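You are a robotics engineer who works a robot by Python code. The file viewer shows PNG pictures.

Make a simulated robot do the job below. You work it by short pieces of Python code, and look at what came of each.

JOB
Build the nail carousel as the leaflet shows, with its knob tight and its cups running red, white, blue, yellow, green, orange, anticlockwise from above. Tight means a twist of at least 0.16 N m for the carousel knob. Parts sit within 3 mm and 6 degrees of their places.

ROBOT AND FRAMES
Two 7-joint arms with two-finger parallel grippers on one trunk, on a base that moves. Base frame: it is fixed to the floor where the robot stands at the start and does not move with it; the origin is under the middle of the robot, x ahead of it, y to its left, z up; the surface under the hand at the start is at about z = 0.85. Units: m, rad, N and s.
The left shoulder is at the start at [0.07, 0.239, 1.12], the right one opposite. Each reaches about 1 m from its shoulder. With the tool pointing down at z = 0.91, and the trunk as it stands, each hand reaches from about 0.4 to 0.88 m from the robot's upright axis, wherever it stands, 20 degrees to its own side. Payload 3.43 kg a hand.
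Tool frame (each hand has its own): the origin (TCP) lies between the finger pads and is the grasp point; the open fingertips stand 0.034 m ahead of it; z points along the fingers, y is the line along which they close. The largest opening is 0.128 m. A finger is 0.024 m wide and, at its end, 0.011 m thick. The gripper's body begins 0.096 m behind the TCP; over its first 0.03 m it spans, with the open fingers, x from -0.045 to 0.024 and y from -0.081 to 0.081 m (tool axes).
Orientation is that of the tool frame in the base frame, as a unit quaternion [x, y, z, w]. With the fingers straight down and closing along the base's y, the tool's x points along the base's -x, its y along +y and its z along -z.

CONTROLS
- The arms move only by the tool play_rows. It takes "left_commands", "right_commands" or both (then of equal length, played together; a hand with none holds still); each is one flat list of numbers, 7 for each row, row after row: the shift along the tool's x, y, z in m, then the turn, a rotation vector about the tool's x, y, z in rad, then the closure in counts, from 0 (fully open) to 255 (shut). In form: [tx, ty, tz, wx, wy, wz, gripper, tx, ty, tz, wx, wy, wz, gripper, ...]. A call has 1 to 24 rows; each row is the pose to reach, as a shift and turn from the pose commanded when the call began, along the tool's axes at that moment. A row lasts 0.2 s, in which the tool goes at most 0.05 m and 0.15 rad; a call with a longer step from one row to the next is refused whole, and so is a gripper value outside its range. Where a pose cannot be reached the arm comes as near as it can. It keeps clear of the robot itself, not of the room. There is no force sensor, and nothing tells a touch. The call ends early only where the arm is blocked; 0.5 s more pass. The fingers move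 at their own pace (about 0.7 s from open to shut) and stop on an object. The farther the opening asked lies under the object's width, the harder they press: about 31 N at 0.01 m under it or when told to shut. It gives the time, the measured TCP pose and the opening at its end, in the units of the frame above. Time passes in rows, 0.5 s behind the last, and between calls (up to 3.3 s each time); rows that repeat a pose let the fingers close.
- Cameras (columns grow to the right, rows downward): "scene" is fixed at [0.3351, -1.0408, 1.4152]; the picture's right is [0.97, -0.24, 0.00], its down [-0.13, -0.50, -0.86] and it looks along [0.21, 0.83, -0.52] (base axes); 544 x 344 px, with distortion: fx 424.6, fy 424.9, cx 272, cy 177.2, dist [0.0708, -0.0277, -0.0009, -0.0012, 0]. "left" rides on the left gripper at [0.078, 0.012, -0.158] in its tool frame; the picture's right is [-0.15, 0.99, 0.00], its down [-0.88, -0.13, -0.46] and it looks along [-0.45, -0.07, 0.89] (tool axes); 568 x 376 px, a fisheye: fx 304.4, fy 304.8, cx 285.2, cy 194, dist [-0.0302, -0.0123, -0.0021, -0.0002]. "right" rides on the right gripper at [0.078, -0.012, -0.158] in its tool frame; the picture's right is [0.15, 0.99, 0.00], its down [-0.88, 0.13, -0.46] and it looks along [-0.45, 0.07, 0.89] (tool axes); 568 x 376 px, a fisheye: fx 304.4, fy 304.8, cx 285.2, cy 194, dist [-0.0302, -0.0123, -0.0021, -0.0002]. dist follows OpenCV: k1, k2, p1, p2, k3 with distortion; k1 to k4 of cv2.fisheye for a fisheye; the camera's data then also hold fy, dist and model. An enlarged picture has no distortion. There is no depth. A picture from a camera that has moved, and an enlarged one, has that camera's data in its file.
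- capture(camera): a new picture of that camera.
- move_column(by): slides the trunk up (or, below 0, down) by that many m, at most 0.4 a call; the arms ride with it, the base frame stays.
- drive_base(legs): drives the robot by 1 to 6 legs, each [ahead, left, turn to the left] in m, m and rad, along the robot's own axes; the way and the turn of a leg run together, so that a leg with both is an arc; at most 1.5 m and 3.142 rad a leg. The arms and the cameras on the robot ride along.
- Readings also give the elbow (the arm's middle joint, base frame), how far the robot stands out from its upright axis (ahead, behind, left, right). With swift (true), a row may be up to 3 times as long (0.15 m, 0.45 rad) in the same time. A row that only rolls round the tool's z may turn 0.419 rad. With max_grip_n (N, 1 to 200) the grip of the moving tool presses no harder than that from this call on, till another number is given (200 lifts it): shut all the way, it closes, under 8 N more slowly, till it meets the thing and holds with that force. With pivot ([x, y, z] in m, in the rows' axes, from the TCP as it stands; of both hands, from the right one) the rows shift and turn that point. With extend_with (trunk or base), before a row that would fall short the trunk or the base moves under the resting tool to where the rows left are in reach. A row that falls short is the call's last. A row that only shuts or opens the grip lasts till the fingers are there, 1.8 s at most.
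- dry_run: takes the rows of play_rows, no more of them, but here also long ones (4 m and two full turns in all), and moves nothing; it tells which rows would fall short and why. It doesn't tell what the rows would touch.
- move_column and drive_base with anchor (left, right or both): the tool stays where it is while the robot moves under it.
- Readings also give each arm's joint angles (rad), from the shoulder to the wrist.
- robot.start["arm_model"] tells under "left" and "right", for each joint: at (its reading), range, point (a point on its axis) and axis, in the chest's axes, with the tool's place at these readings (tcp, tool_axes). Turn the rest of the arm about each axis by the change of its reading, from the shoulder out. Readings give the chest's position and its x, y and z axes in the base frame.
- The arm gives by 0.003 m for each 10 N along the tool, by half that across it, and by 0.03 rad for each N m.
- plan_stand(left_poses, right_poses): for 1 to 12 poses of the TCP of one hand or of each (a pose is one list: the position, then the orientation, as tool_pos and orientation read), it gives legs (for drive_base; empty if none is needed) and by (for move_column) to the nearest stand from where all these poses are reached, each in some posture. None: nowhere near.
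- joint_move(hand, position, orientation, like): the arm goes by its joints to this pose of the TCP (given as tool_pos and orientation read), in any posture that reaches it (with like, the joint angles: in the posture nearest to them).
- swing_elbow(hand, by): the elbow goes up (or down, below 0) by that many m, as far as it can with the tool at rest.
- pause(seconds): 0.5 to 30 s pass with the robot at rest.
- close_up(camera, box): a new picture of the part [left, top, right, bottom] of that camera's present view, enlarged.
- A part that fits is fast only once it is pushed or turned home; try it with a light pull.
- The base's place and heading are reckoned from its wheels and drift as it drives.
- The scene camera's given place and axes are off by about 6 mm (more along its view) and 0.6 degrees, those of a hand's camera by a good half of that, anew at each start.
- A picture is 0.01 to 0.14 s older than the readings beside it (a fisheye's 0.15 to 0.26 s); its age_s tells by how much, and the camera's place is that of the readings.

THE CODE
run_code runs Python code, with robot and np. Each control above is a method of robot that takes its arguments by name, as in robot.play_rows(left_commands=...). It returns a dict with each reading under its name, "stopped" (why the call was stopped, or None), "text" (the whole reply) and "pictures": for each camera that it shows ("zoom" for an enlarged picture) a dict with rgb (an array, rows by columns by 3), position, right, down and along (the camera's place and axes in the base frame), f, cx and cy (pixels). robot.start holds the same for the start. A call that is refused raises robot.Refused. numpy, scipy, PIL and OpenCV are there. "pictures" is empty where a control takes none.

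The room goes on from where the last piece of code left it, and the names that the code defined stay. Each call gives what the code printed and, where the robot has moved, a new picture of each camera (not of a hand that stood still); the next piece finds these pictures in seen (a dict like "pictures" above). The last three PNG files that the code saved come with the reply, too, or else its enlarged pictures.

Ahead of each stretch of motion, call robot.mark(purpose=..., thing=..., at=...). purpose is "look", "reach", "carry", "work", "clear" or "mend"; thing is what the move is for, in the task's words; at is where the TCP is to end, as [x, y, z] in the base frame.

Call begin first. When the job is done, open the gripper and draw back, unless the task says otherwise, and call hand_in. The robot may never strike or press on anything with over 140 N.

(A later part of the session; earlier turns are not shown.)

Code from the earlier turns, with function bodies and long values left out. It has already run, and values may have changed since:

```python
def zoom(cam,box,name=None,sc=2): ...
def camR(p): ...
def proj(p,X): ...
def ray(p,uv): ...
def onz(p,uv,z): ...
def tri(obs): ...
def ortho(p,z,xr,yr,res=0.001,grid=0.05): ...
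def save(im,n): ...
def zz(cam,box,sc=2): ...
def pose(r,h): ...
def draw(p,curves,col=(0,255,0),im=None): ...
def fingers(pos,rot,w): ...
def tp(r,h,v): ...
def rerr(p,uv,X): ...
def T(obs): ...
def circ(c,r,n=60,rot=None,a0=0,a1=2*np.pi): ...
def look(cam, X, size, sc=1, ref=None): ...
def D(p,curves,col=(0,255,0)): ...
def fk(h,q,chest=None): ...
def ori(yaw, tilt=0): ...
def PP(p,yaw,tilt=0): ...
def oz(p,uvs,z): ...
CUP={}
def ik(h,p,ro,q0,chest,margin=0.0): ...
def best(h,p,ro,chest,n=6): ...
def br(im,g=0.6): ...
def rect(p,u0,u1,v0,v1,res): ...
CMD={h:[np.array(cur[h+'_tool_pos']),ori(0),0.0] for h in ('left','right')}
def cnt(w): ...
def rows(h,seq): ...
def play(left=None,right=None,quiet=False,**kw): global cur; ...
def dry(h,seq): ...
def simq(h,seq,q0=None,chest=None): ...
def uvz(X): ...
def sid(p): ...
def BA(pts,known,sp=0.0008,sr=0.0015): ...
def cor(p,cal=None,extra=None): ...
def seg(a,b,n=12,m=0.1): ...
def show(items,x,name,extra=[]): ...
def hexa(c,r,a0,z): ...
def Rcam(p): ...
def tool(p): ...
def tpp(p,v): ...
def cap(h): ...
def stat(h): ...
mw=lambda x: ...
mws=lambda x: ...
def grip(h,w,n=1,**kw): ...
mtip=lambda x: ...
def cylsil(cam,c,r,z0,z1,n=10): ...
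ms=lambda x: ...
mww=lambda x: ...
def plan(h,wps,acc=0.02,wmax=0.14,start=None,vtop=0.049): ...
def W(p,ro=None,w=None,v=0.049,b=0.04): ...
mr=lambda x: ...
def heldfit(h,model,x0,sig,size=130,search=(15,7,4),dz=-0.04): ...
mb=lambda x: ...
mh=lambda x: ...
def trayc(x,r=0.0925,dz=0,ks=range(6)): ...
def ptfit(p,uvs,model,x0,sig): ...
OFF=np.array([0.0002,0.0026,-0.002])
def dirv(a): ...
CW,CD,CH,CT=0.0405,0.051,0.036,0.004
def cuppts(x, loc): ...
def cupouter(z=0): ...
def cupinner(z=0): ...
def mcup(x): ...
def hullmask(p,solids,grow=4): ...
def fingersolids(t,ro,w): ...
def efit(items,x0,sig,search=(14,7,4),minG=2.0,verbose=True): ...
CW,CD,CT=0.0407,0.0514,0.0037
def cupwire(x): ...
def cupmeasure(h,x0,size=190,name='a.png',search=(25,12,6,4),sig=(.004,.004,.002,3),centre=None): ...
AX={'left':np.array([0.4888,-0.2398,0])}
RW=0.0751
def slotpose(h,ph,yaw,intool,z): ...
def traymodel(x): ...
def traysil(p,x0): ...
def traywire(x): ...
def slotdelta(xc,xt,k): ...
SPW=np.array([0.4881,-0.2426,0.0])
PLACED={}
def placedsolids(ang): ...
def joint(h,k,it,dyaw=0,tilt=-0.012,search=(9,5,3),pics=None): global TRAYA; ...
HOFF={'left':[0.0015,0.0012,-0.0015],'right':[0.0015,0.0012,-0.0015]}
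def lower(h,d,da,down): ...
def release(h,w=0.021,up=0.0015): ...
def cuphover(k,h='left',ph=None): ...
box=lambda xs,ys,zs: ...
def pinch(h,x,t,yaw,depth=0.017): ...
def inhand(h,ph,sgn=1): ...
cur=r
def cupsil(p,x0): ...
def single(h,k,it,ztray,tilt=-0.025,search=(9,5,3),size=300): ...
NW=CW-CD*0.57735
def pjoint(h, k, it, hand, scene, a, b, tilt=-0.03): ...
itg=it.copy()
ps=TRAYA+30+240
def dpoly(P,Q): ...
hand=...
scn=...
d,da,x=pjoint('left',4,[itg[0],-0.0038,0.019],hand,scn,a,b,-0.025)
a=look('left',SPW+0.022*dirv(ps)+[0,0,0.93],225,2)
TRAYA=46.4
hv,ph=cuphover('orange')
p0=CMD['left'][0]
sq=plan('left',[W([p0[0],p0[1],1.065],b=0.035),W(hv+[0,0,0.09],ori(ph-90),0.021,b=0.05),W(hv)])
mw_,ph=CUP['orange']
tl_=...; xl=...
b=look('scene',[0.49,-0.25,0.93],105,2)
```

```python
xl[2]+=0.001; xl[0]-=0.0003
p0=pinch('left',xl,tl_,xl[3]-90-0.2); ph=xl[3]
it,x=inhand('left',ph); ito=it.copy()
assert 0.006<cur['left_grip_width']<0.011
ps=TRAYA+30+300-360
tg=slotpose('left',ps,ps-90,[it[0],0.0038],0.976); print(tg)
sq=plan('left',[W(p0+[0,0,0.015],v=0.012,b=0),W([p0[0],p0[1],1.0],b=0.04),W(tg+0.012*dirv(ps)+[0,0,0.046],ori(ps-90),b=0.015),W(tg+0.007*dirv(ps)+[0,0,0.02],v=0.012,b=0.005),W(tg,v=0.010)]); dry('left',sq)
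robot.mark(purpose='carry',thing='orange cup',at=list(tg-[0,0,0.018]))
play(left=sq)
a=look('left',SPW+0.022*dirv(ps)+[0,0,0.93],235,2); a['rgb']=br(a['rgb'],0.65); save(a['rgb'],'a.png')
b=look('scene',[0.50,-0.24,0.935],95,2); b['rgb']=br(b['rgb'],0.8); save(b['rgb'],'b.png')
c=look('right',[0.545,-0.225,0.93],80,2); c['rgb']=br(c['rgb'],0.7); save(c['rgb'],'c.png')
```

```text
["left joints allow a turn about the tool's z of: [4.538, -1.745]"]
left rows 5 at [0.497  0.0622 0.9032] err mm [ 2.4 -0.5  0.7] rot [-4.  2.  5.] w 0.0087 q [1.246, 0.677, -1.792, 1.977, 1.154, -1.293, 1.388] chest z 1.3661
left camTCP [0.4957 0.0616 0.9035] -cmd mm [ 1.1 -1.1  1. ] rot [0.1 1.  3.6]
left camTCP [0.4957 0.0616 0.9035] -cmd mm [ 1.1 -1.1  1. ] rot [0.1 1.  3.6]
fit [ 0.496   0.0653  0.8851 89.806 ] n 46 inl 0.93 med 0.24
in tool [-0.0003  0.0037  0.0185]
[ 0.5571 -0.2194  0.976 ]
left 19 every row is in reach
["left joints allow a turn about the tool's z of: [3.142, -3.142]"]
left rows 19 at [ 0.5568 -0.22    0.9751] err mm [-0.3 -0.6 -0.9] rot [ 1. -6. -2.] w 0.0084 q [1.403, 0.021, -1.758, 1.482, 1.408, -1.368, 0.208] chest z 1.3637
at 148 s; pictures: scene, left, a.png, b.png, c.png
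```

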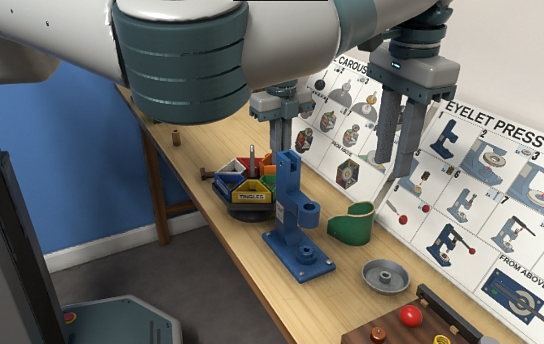

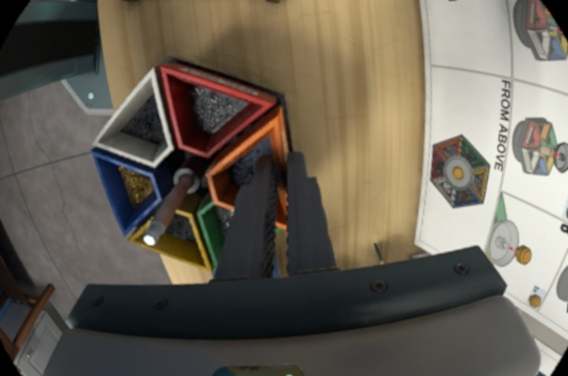

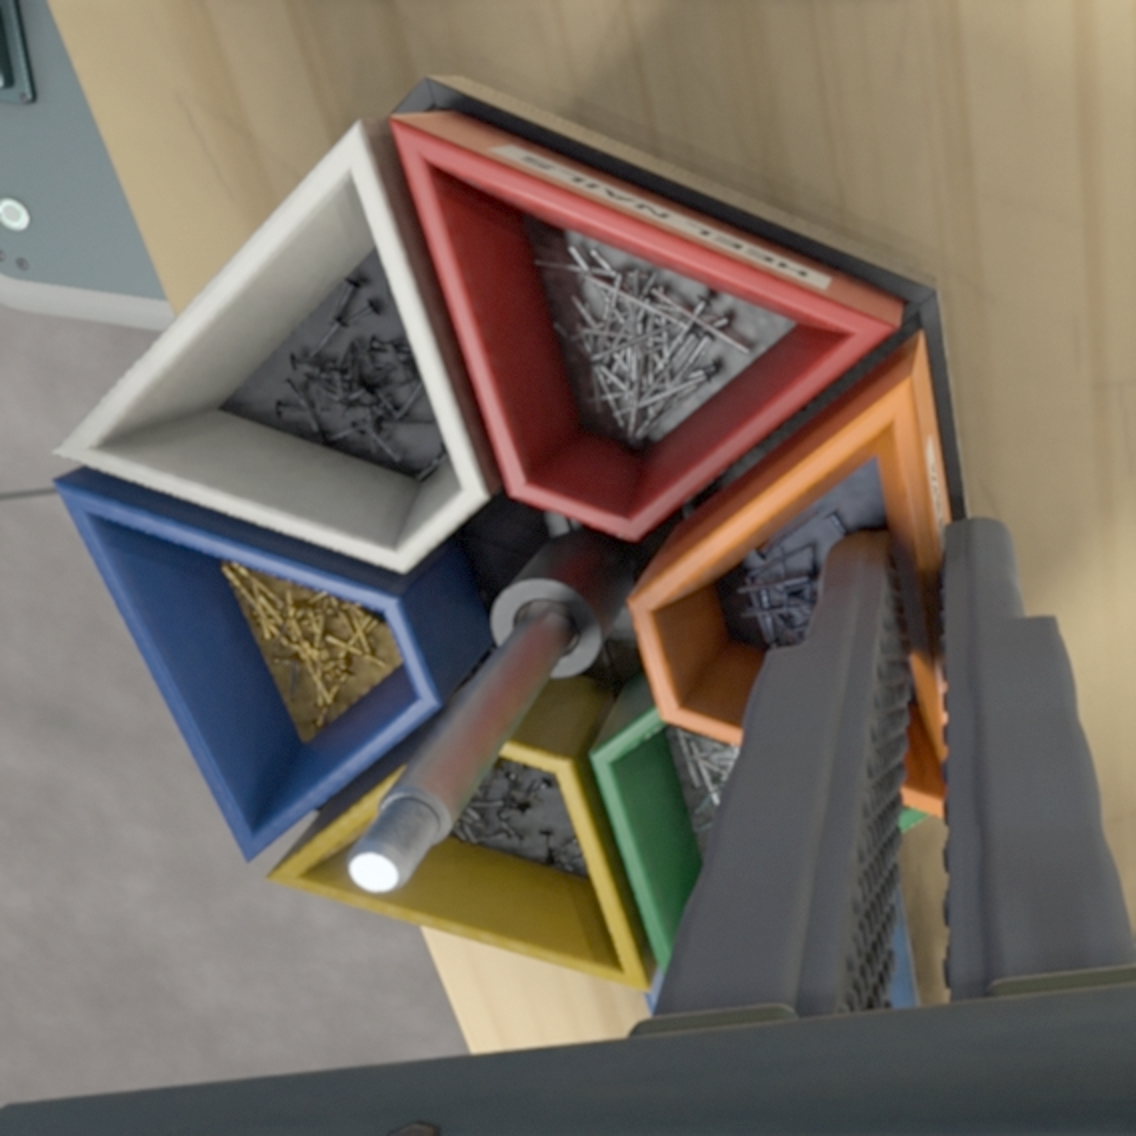

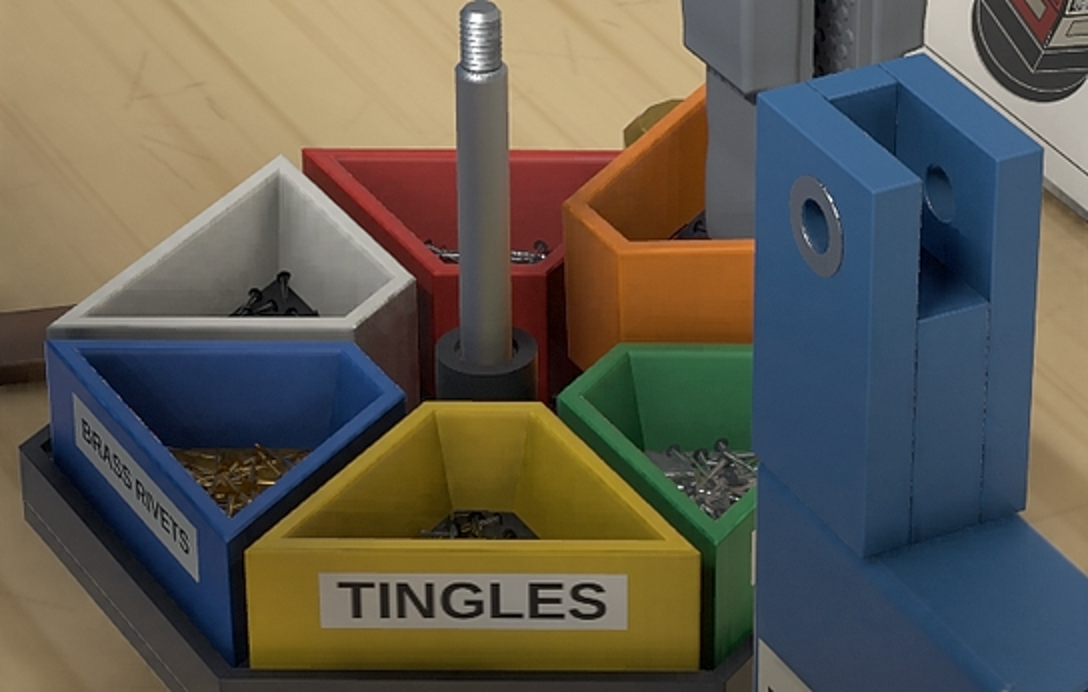

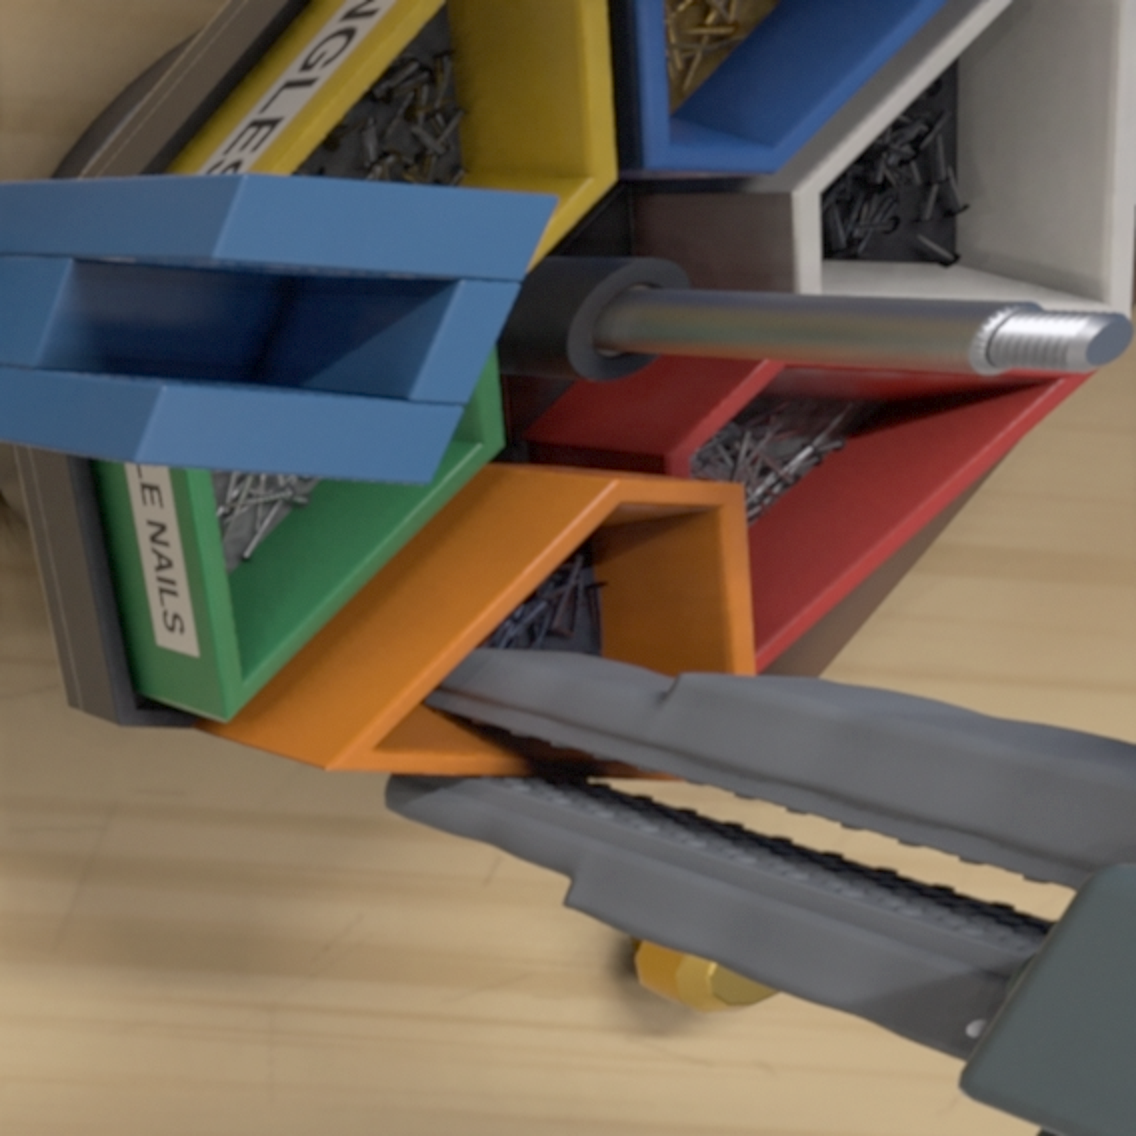

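```python
hand=[('tray',(0.0922,0,0),(936,291)),('tray',(0.088,0,0),(920,304)),('tray',(0.0922,1,0),(429,78)),('tray',(0.088,1,0),(434,108)),('tray',(0,0,0.023),(547,627)),('axis',1.0114,(374,872)),
('cup',[0,CW,0],(911,377)),('cup',[0,CW,-CH],(922,332)),('cup',[-CD,NW,0],(628,602)),('cup',[-CD,-NW,0],(663,721)),('cupedge',[[0,-CW,0],[-CD,-NW,0]],(925,812))]
scn=[('tray',(0.0922,3,0),(221,679)),('tray',(0.0922,4,0),(716,679)),('tray',(0.0922,2,0),(20,444)),('tray',(0,0,0.023),(487,350)),('cup',[-CD,NW,0],(563,203)),('cup',[-CD,-NW,0],(618,251)),('cup',[-CD,NW,-CH],(569,357))]
d,da,x=pjoint('left',5,[ito[0],0.0038,0.019],hand,scn,a,b,-0.025)
print(d,da)
save(a['rgb'],'a.png');save(b['rgb'],'b.png');save(c['rgb'],'c.png')
```

```text
left camTCP [ 0.5571 -0.2226  0.9746] -cmd mm [ 0.  -3.2 -1.4] rot [ 1.3 -6.5 -0.6]
res [ 0.5  0.  -0.4  0.8 -0.8 -0.5  0.5 -1.4  0.1  1.1  1.   0.2  0.1  0.9
 -0.9  0.1  0.1 -0.1 -0.7 -1.2 -0.6 -0.6 -0.8  4.3  0.8 -0.3  1.3 -0.1
 -0.4  0.4 -0.4  0.3 -0.2  0.2  0.8 -0.9]
cup [  0.56    -0.2213   0.9593 376.056   -0.0268   0.0002] tray [ 0.4881 -0.2425  0.9142 46.1618] [-0.0044  0.0028] off [ 0.0009 -0.0005 -0.0028] in tool [-0.0003  0.0037  0.0181]
shift mm [-0.65 -0.58] radial -0.79 tang -0.37 turn 0.11 bottom over rim 9.1
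narrow bottom r 24.5 over rim 7.8
[-0.0007 -0.0006 -0.0091] 0.10585103345954394
at 148 s; pictures: a.png, b.png, c.png
```

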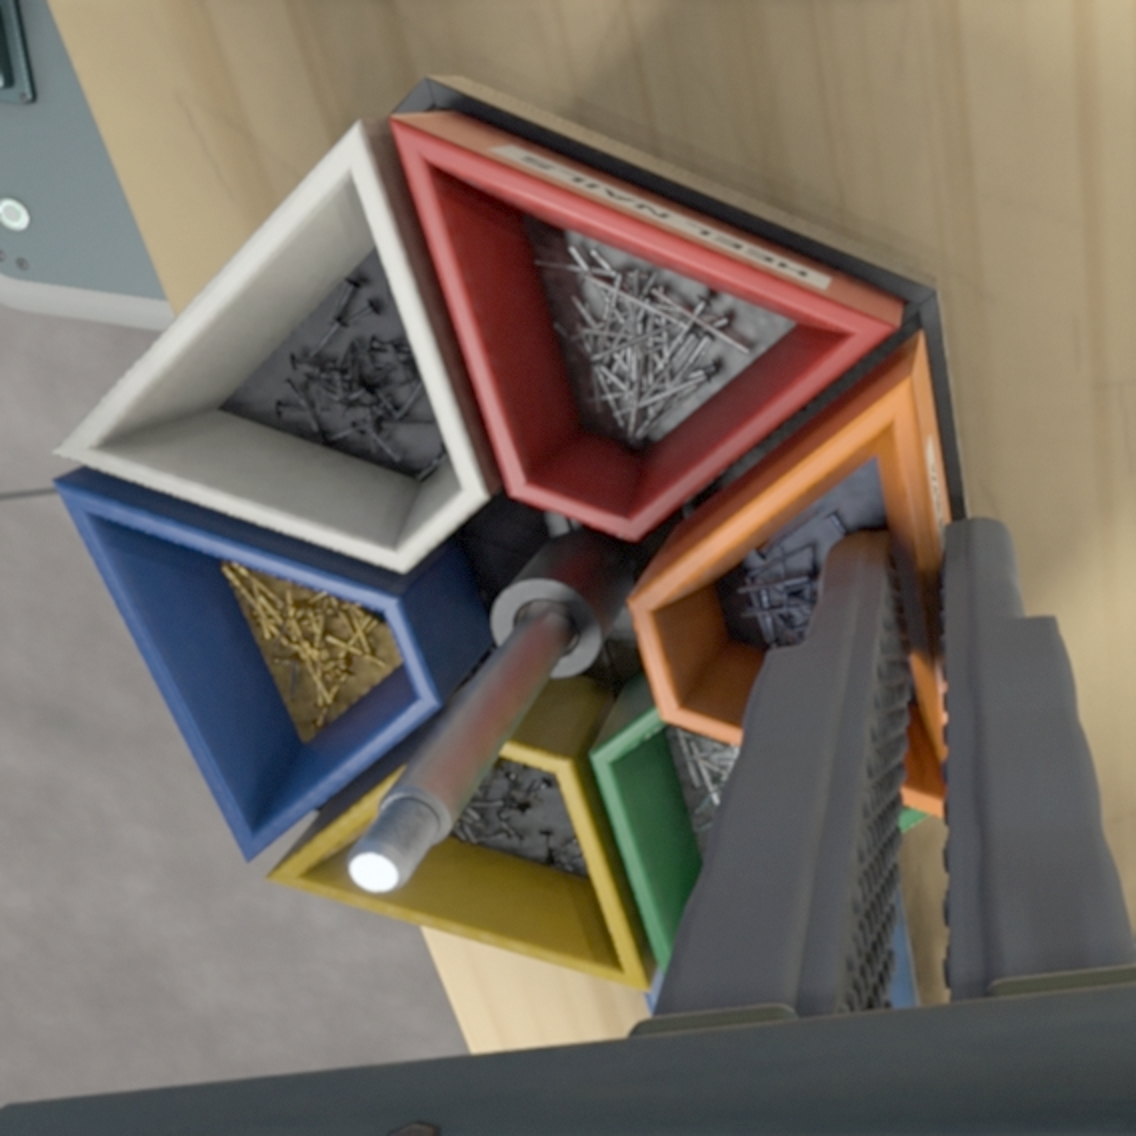

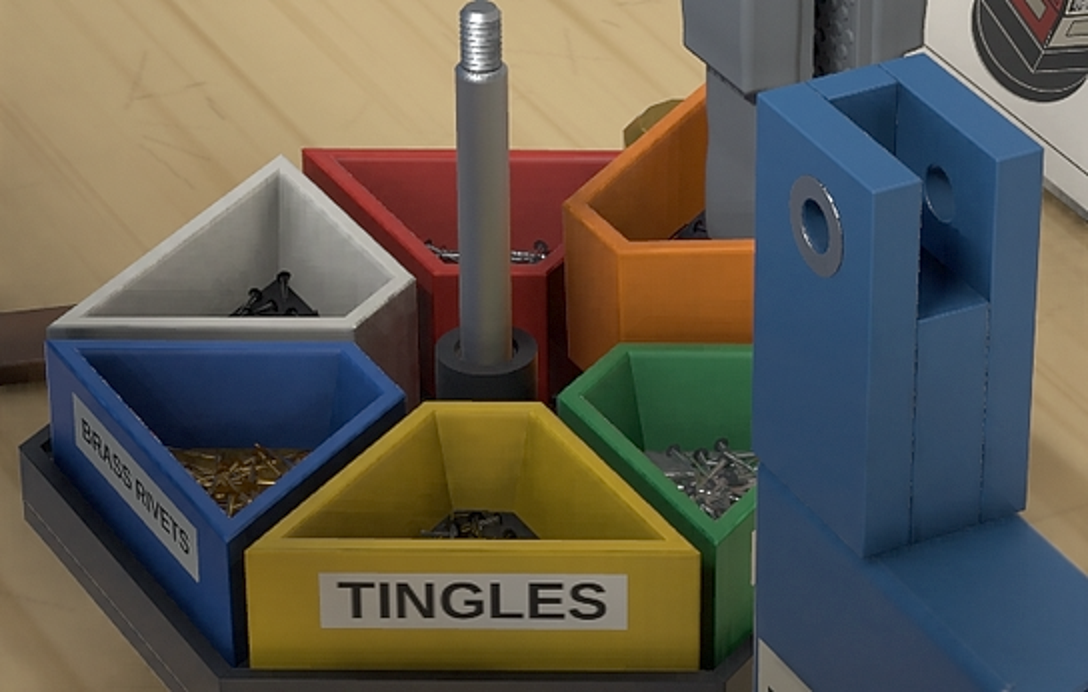

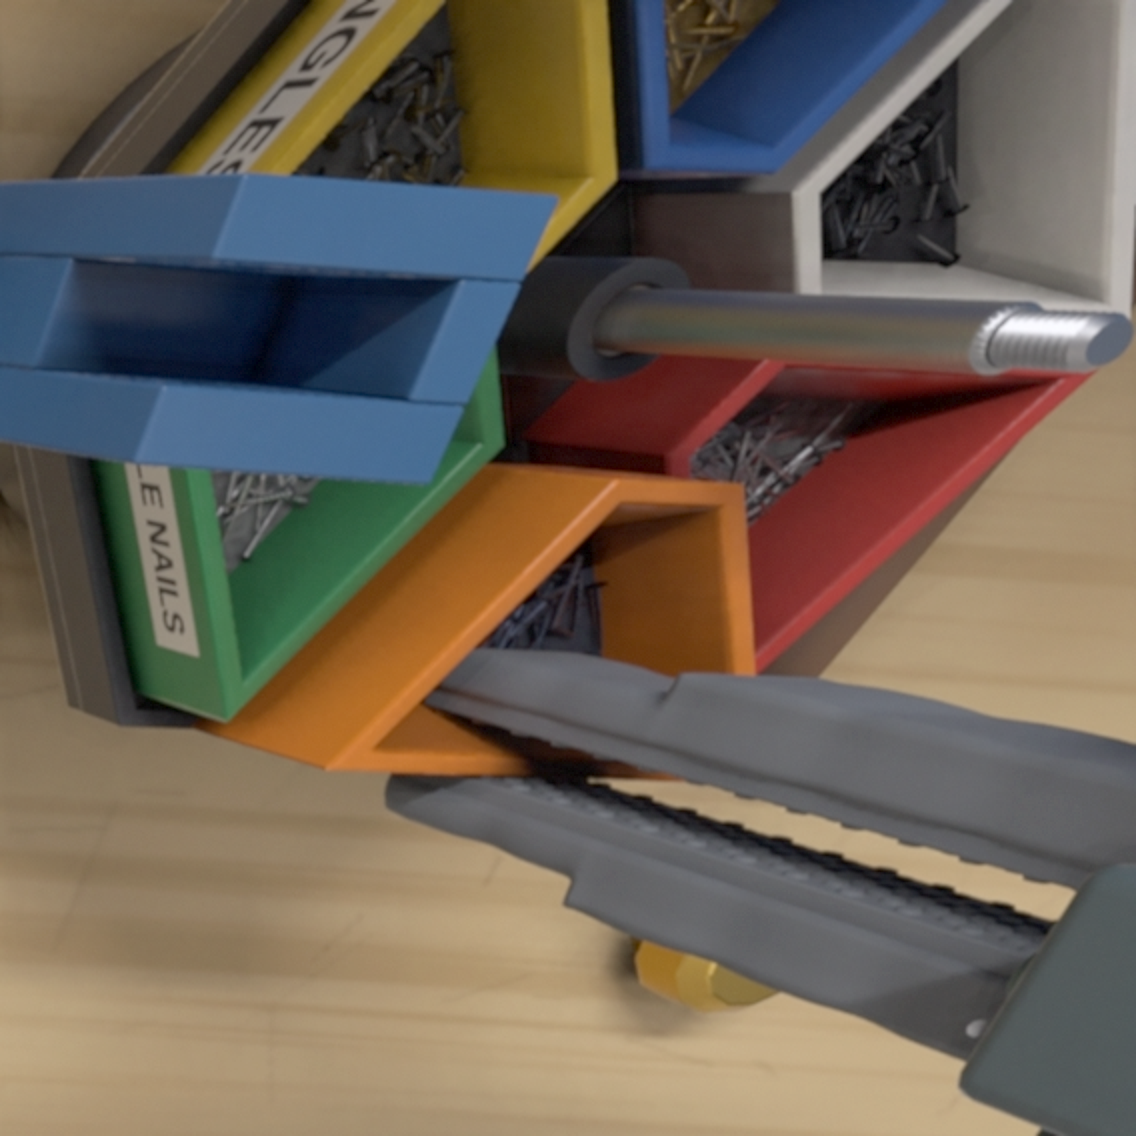

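```python
robot.mark(purpose='carry',thing='orange cup',at=list(CMD['left'][0]+[d[0],d[1],-0.0186]))
lower('left',d,da,0.0186)
a=look('left',[0.51,-0.235,0.94],0.2,2) if False else None
p,t,ro=stat('left')
a=look('left',np.array([0.515,-0.235,0.945]),0.2); b=look('scene',np.array([0.50,-0.24,0.95]),0.2); c=look('right',np.array([0.52,-0.24,0.95]),0.2)
save(a['rgb'],'a.png');save(b['rgb'],'b.png');save(c['rgb'],'c.png')
```

```text
["left joints allow a turn about the tool's z of: [3.142, -3.142]"]
left rows 5 at [ 0.5572 -0.2195  0.9573] err mm [ 0.7  0.5 -0.1] rot [ 1. -6. -4.] w 0.0084 q [1.377, 0.016, -1.77, 1.463, 1.388, -1.353, 0.201] chest z 1.3637
left camTCP [ 0.5575 -0.2216  0.9579] -cmd mm [ 1.1 -1.7  0.5] rot [ 2.2 -5.9 -2.3]
at 149 s; pictures: scene, left, a.png, b.png, c.png
```

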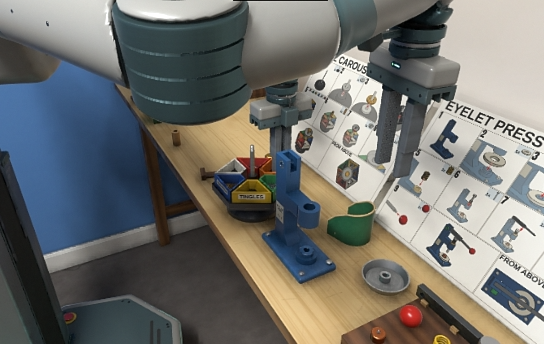

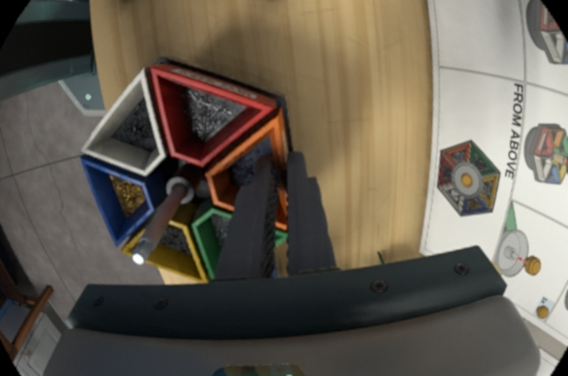

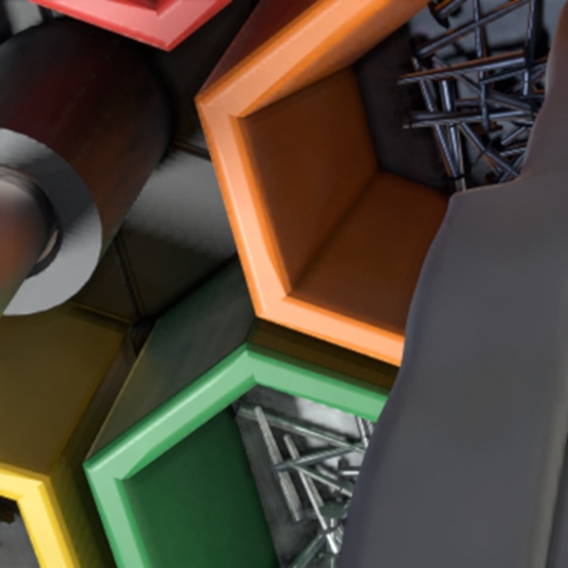

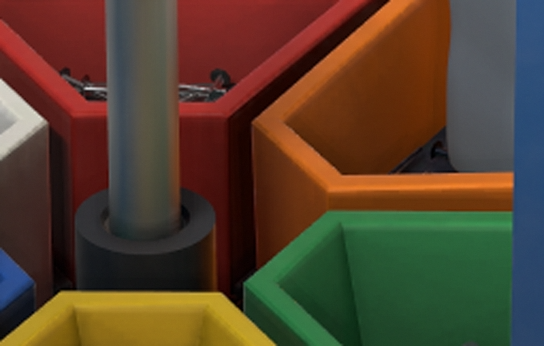

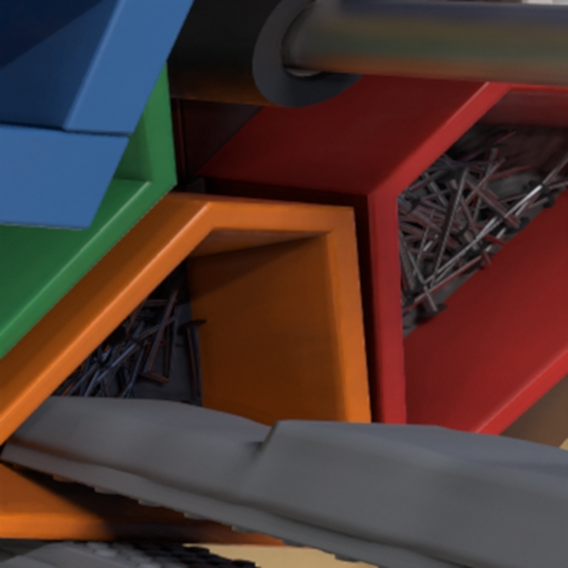

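```python
a=look('left',np.array([0.515,-0.235,0.945]),240,2); b=look('scene',np.array([0.50,-0.24,0.95]),110,2); c=look('right',np.array([0.52,-0.24,0.95]),120,2)
save(a['rgb'],'a.png');save(b['rgb'],'b.png');save(c['rgb'],'c.png')
print(PLACED)
```

```text
{'red': 0, 'white': 1, 'blue': 2, 'yellow': 3, 'green': 4}
at 149 s; pictures: a.png, b.png, c.png
```

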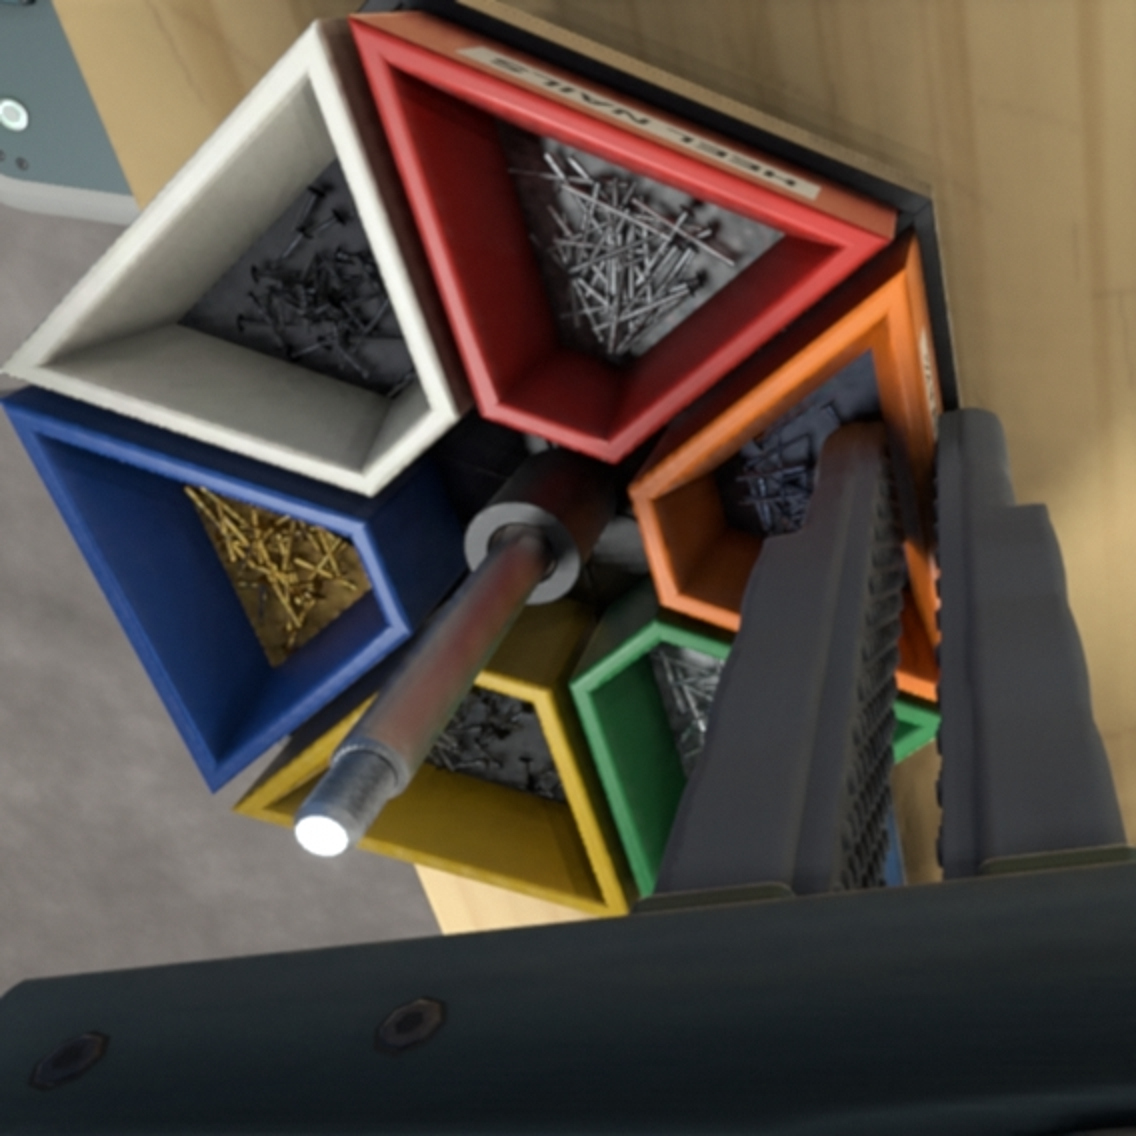

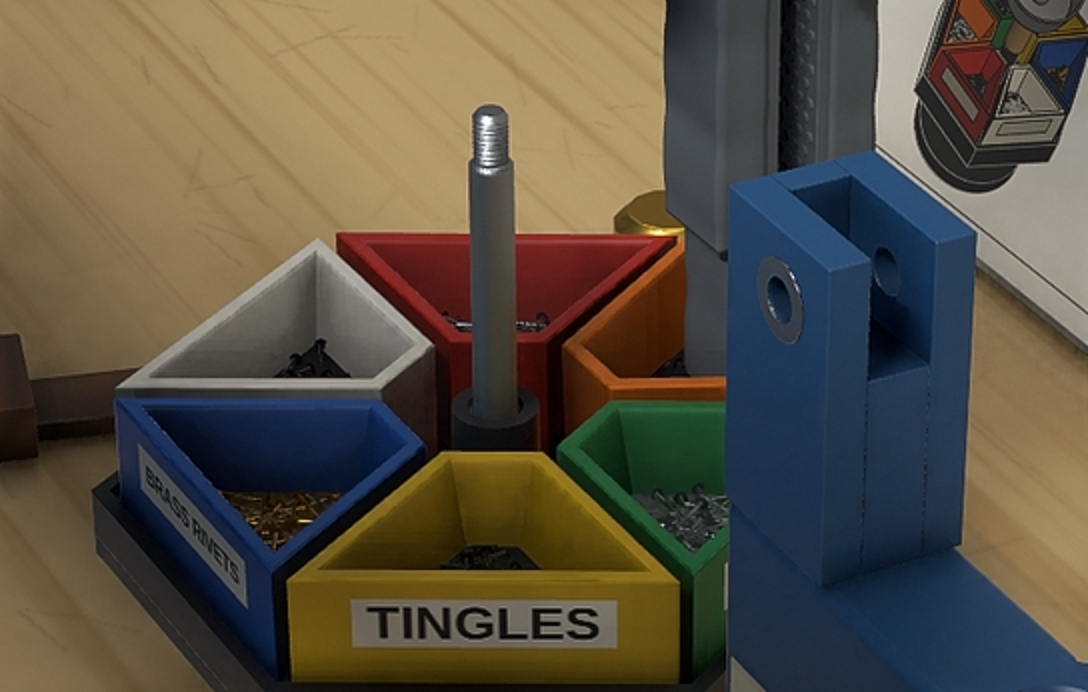

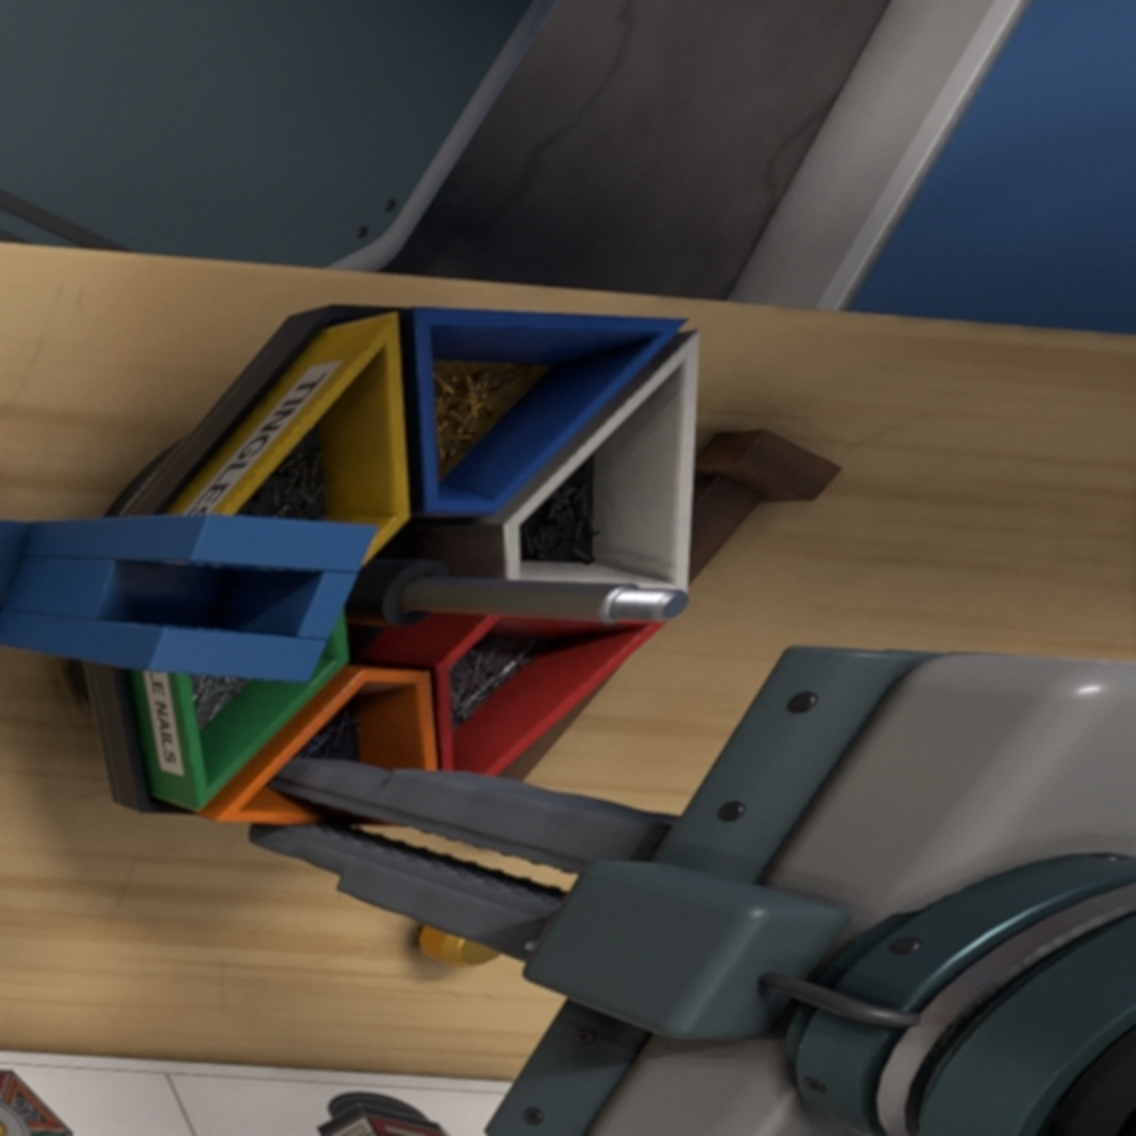

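```python
s=look('scene',np.array([0.38,0.12,0.88]),140,2); save(s['rgb'],'s.png')
print(HOFF, AX)
SL=np.array([0.3345,0.1233,0.894])+OFF
p0,r0,_=CMD['left']
for yaw in (0,-30,-60,20):
    st=(p0+[0,0,0.001],r0,cnt(0.021))
    sq=plan('left',[W([p0[0],p0[1],1.03],r0,b=0.03),W([0.50,-0.10,1.06],b=0.08),W([SL[0],SL[1],1.02],ori(yaw),w=0.045,b=0.05),W([SL[0],SL[1],0.91],ori(yaw))],start=st)
    print(yaw,len(sq)); dry('left',sq)
```

```text
{'left': [0.0015, 0.0012, -0.0015], 'right': [0.0015, 0.0012, -0.0015]} {'left': array([ 0.4888, -0.2398,  0.    ]), 'right': array([ 0.4893, -0.2398,  0.    ])}
0 18
left 18 left hand would fall short: row 14, 15 (row 14: joint 4 at its end (1 is at the shoulder); short by 0.024 m and 0.122 rad; another posture of the arm reaches the last pose; with extend_with the robot looks for a place from which the rows are in reach)
-30 15
left 15 left hand would fall short: row 11, 12 (row 11: joint 4 at its end (1 is at the shoulder); short by 0.019 m and 0.052 rad; another posture of the arm reaches the last pose; with extend_with the robot looks for a place from which the rows are in reach)
-60 15
left 15 left hand would fall short: row 11, 12 (row 11: joint 4 at its end (1 is at the shoulder); short by 0.017 m and 0.017 rad; another posture of the arm reaches the last pose; with extend_with the robot looks for a place from which the rows are in reach)
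20 21
left 21 left hand would fall short: row 16, 17, 18 (row 16: joint 4 at its end (1 is at the shoulder); short by 0.011 m and 0.052 rad; another posture of the arm reaches the last pose; with extend_with the robot looks for a place from which the rows are in reach)
at 149 s; pictures: scene, s.png
```

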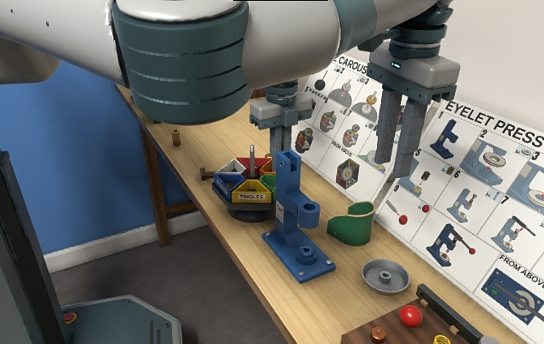

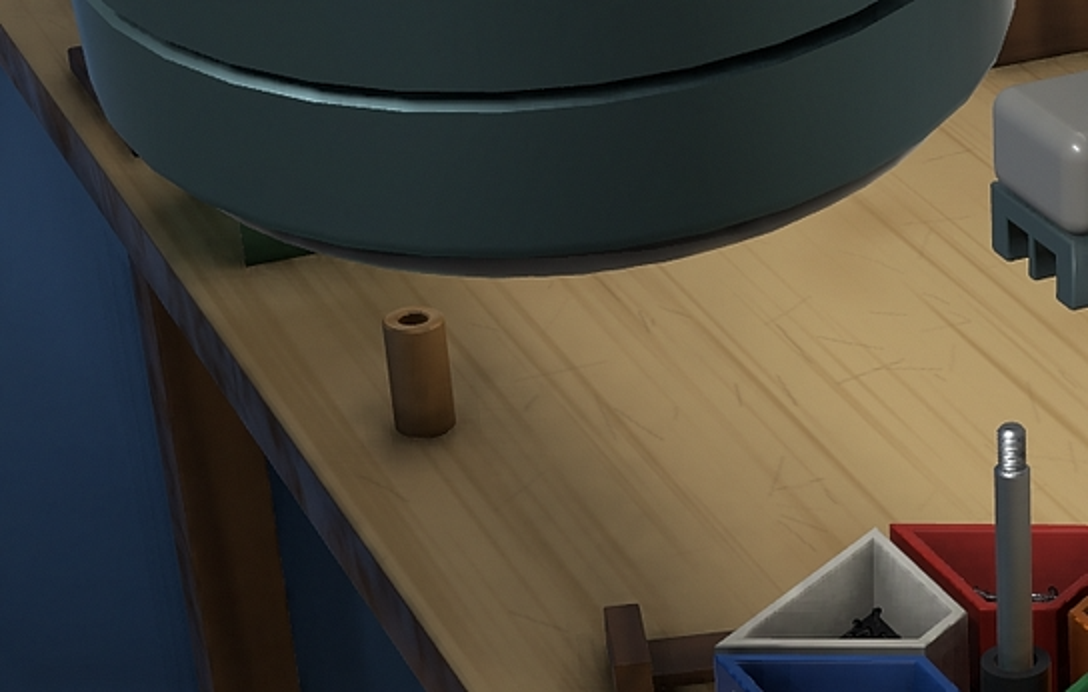

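```python
st=(p0+[0,0,0.001],r0,cnt(0.021))
def tosleeve(start=None,zh=0.958):
    return plan('left',[W([p0[0],p0[1],1.005],r0,b=0.015),W([0.50,-0.06,1.01],ori(-35),w=0.045,b=0.08),W([SL[0]+0.01,SL[1]-0.015,zh+0.008],ori(0),b=0.02),W([SL[0],SL[1],zh],ori(0))],start=start)
sq=tosleeve(st)
for s_,q in zip(sq,simq('left',sq)): print(s_[0],round(s_[2]),q[0].round(2),np.round(q[1],4))
dry('left',sq)
sq2=sq+plan('left',[W([SL[0],SL[1],0.903])],start=sq[-1]); dry('left',sq2)
print(robot.start['arm_model']['left'])
```

```text
[ 0.5565 -0.22    0.9674] 213 [ 1.38  0.02 -1.76  1.45  1.41 -1.36  0.19] 0.0
[ 0.5563 -0.2196  0.9946] 213 [ 1.42  0.02 -1.74  1.48  1.44 -1.39  0.2 ] 0.0
[ 0.5478 -0.1955  1.0058] 206 [ 1.43  0.09 -1.73  1.58  1.43 -1.4   0.34] 0.0
[ 0.5367 -0.1638  1.0068] 196 [ 1.43  0.16 -1.73  1.68  1.42 -1.41  0.5 ] 0.0
[ 0.5255 -0.1321  1.0077] 187 [ 1.43  0.24 -1.73  1.78  1.4  -1.41  0.65] 0.0
[ 0.5129 -0.1014  1.0078] 177 [ 1.43  0.32 -1.73  1.87  1.38 -1.42  0.8 ] 0.0
[ 0.498  -0.0721  1.0063] 168 [ 1.42  0.39 -1.73  1.96  1.36 -1.43  0.95] 0.0
[ 0.475  -0.0363  1.0021] 165 [ 1.4   0.48 -1.74  2.07  1.32 -1.43  1.1 ] 0.0
[ 0.446  -0.0006  0.9947] 165 [ 1.37  0.57 -1.75  2.19  1.27 -1.44  1.25] 0.0
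[0.4152 0.0333 0.986 ] 165 [ 1.34  0.66 -1.77  2.29  1.21 -1.45  1.39] 0.0
[0.3845 0.0672 0.9773] 165 [ 1.29  0.76 -1.78  2.39  1.14 -1.45  1.52] 0.0
[0.3556 0.0989 0.9691] 165 [ 1.25  0.86 -1.8   2.47  1.07 -1.45  1.62] 0.0
[0.3393 0.119  0.9617] 165 [ 1.2   0.93 -1.8   2.49  1.03 -1.44  1.63] 0.0211
[0.3347 0.1259 0.958 ] 165 [ 1.17  0.95 -1.79  2.49  1.02 -1.45  1.6 ] 0.0356
left 14 every row is in reach
left 18 every row is in reach
{'at': [1.72316, 0.1501, -1.17461, 1.16885, 1.54706, -2.01271, 1.04441], 'range': [[-1.15192, 2.96706], [-0.40143, 2.56563], [-2.56563, 2.56563], [0.03491, 2.51327], [-2.86234, 2.86234], [-2.00713, 2.00713], [-3.00197, 3.00197]], 'point': [[0.0657, 0.1649, 0.0004], [0.0657, 0.241, 0.0003], [0.1912, 0.2602, 0.02], [0.4866, 0.2754, 0.0792], [0.5637, 0.2075, 0.1252], [0.6672, 0.0288, 0.224], [0.6676, 0.0288, 0.169]], 'axis': [[0.0, -1.0, 0.0014], [-0.1555, 0.0014, 0.9878], [-0.9767, -0.1497, -0.1535], [0.2004, -0.3828, -0.9018], [-0.4523, 0.7804, -0.4318], [-0.864, -0.5034, -0.0048], [-0.0064, 0.0016, 1.0]], 'slides': [False, False, False, False, False, False, False], 'tcp': [0.6687, 0.0285, -0.012], 'tool_axes': [[-1.0, -0.0011, -0.0064], [-0.0011, 1.0, -0.0016], [0.0064, -0.0016, -1.0]]}
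at 149 s; pictures: scene
```

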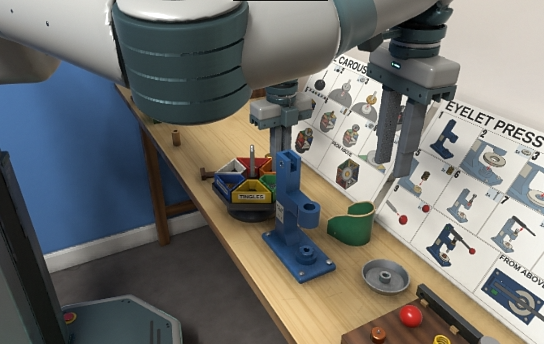

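```python
robot.mark(purpose='clear',thing='orange cup',at=[float(p0[0]),float(p0[1]),1.005])
release('left',up=0.001); PLACED['orange']=5
sq=tosleeve()
robot.mark(purpose='reach',thing='wooden sleeve',at=[float(SL[0]),float(SL[1]),0.958])
play(left=sq)
p,t,ro=stat('left')
a=look('left',np.array([0.3345,0.1233,0.885]),110,2); b=look('scene',np.array([0.3345,0.1233,0.90]),70,2); c=look('scene',np.array([0.50,-0.24,0.95]),110,2)
save(a['rgb'],'a.png');save(b['rgb'],'b.png');save(c['rgb'],'c.png')
```

```text
open 0.0213
["left joints allow a turn about the tool's z of: [4.887, -1.396]"]
left rows 14 at [0.336  0.1252 0.9584] err mm [ 1.3 -0.7  0.4] rot [ 2. -2.  2.] w 0.0448 q [1.239, 0.942, -1.859, 2.52, 0.993, -1.424, 1.655] chest z 1.3609
left camTCP [0.3366 0.1244 0.9576] -cmd mm [ 1.9 -1.5 -0.4] rot [ 3.4 -1.9  1.7]
at 153 s; pictures: scene, left, a.png, b.png, c.png
```

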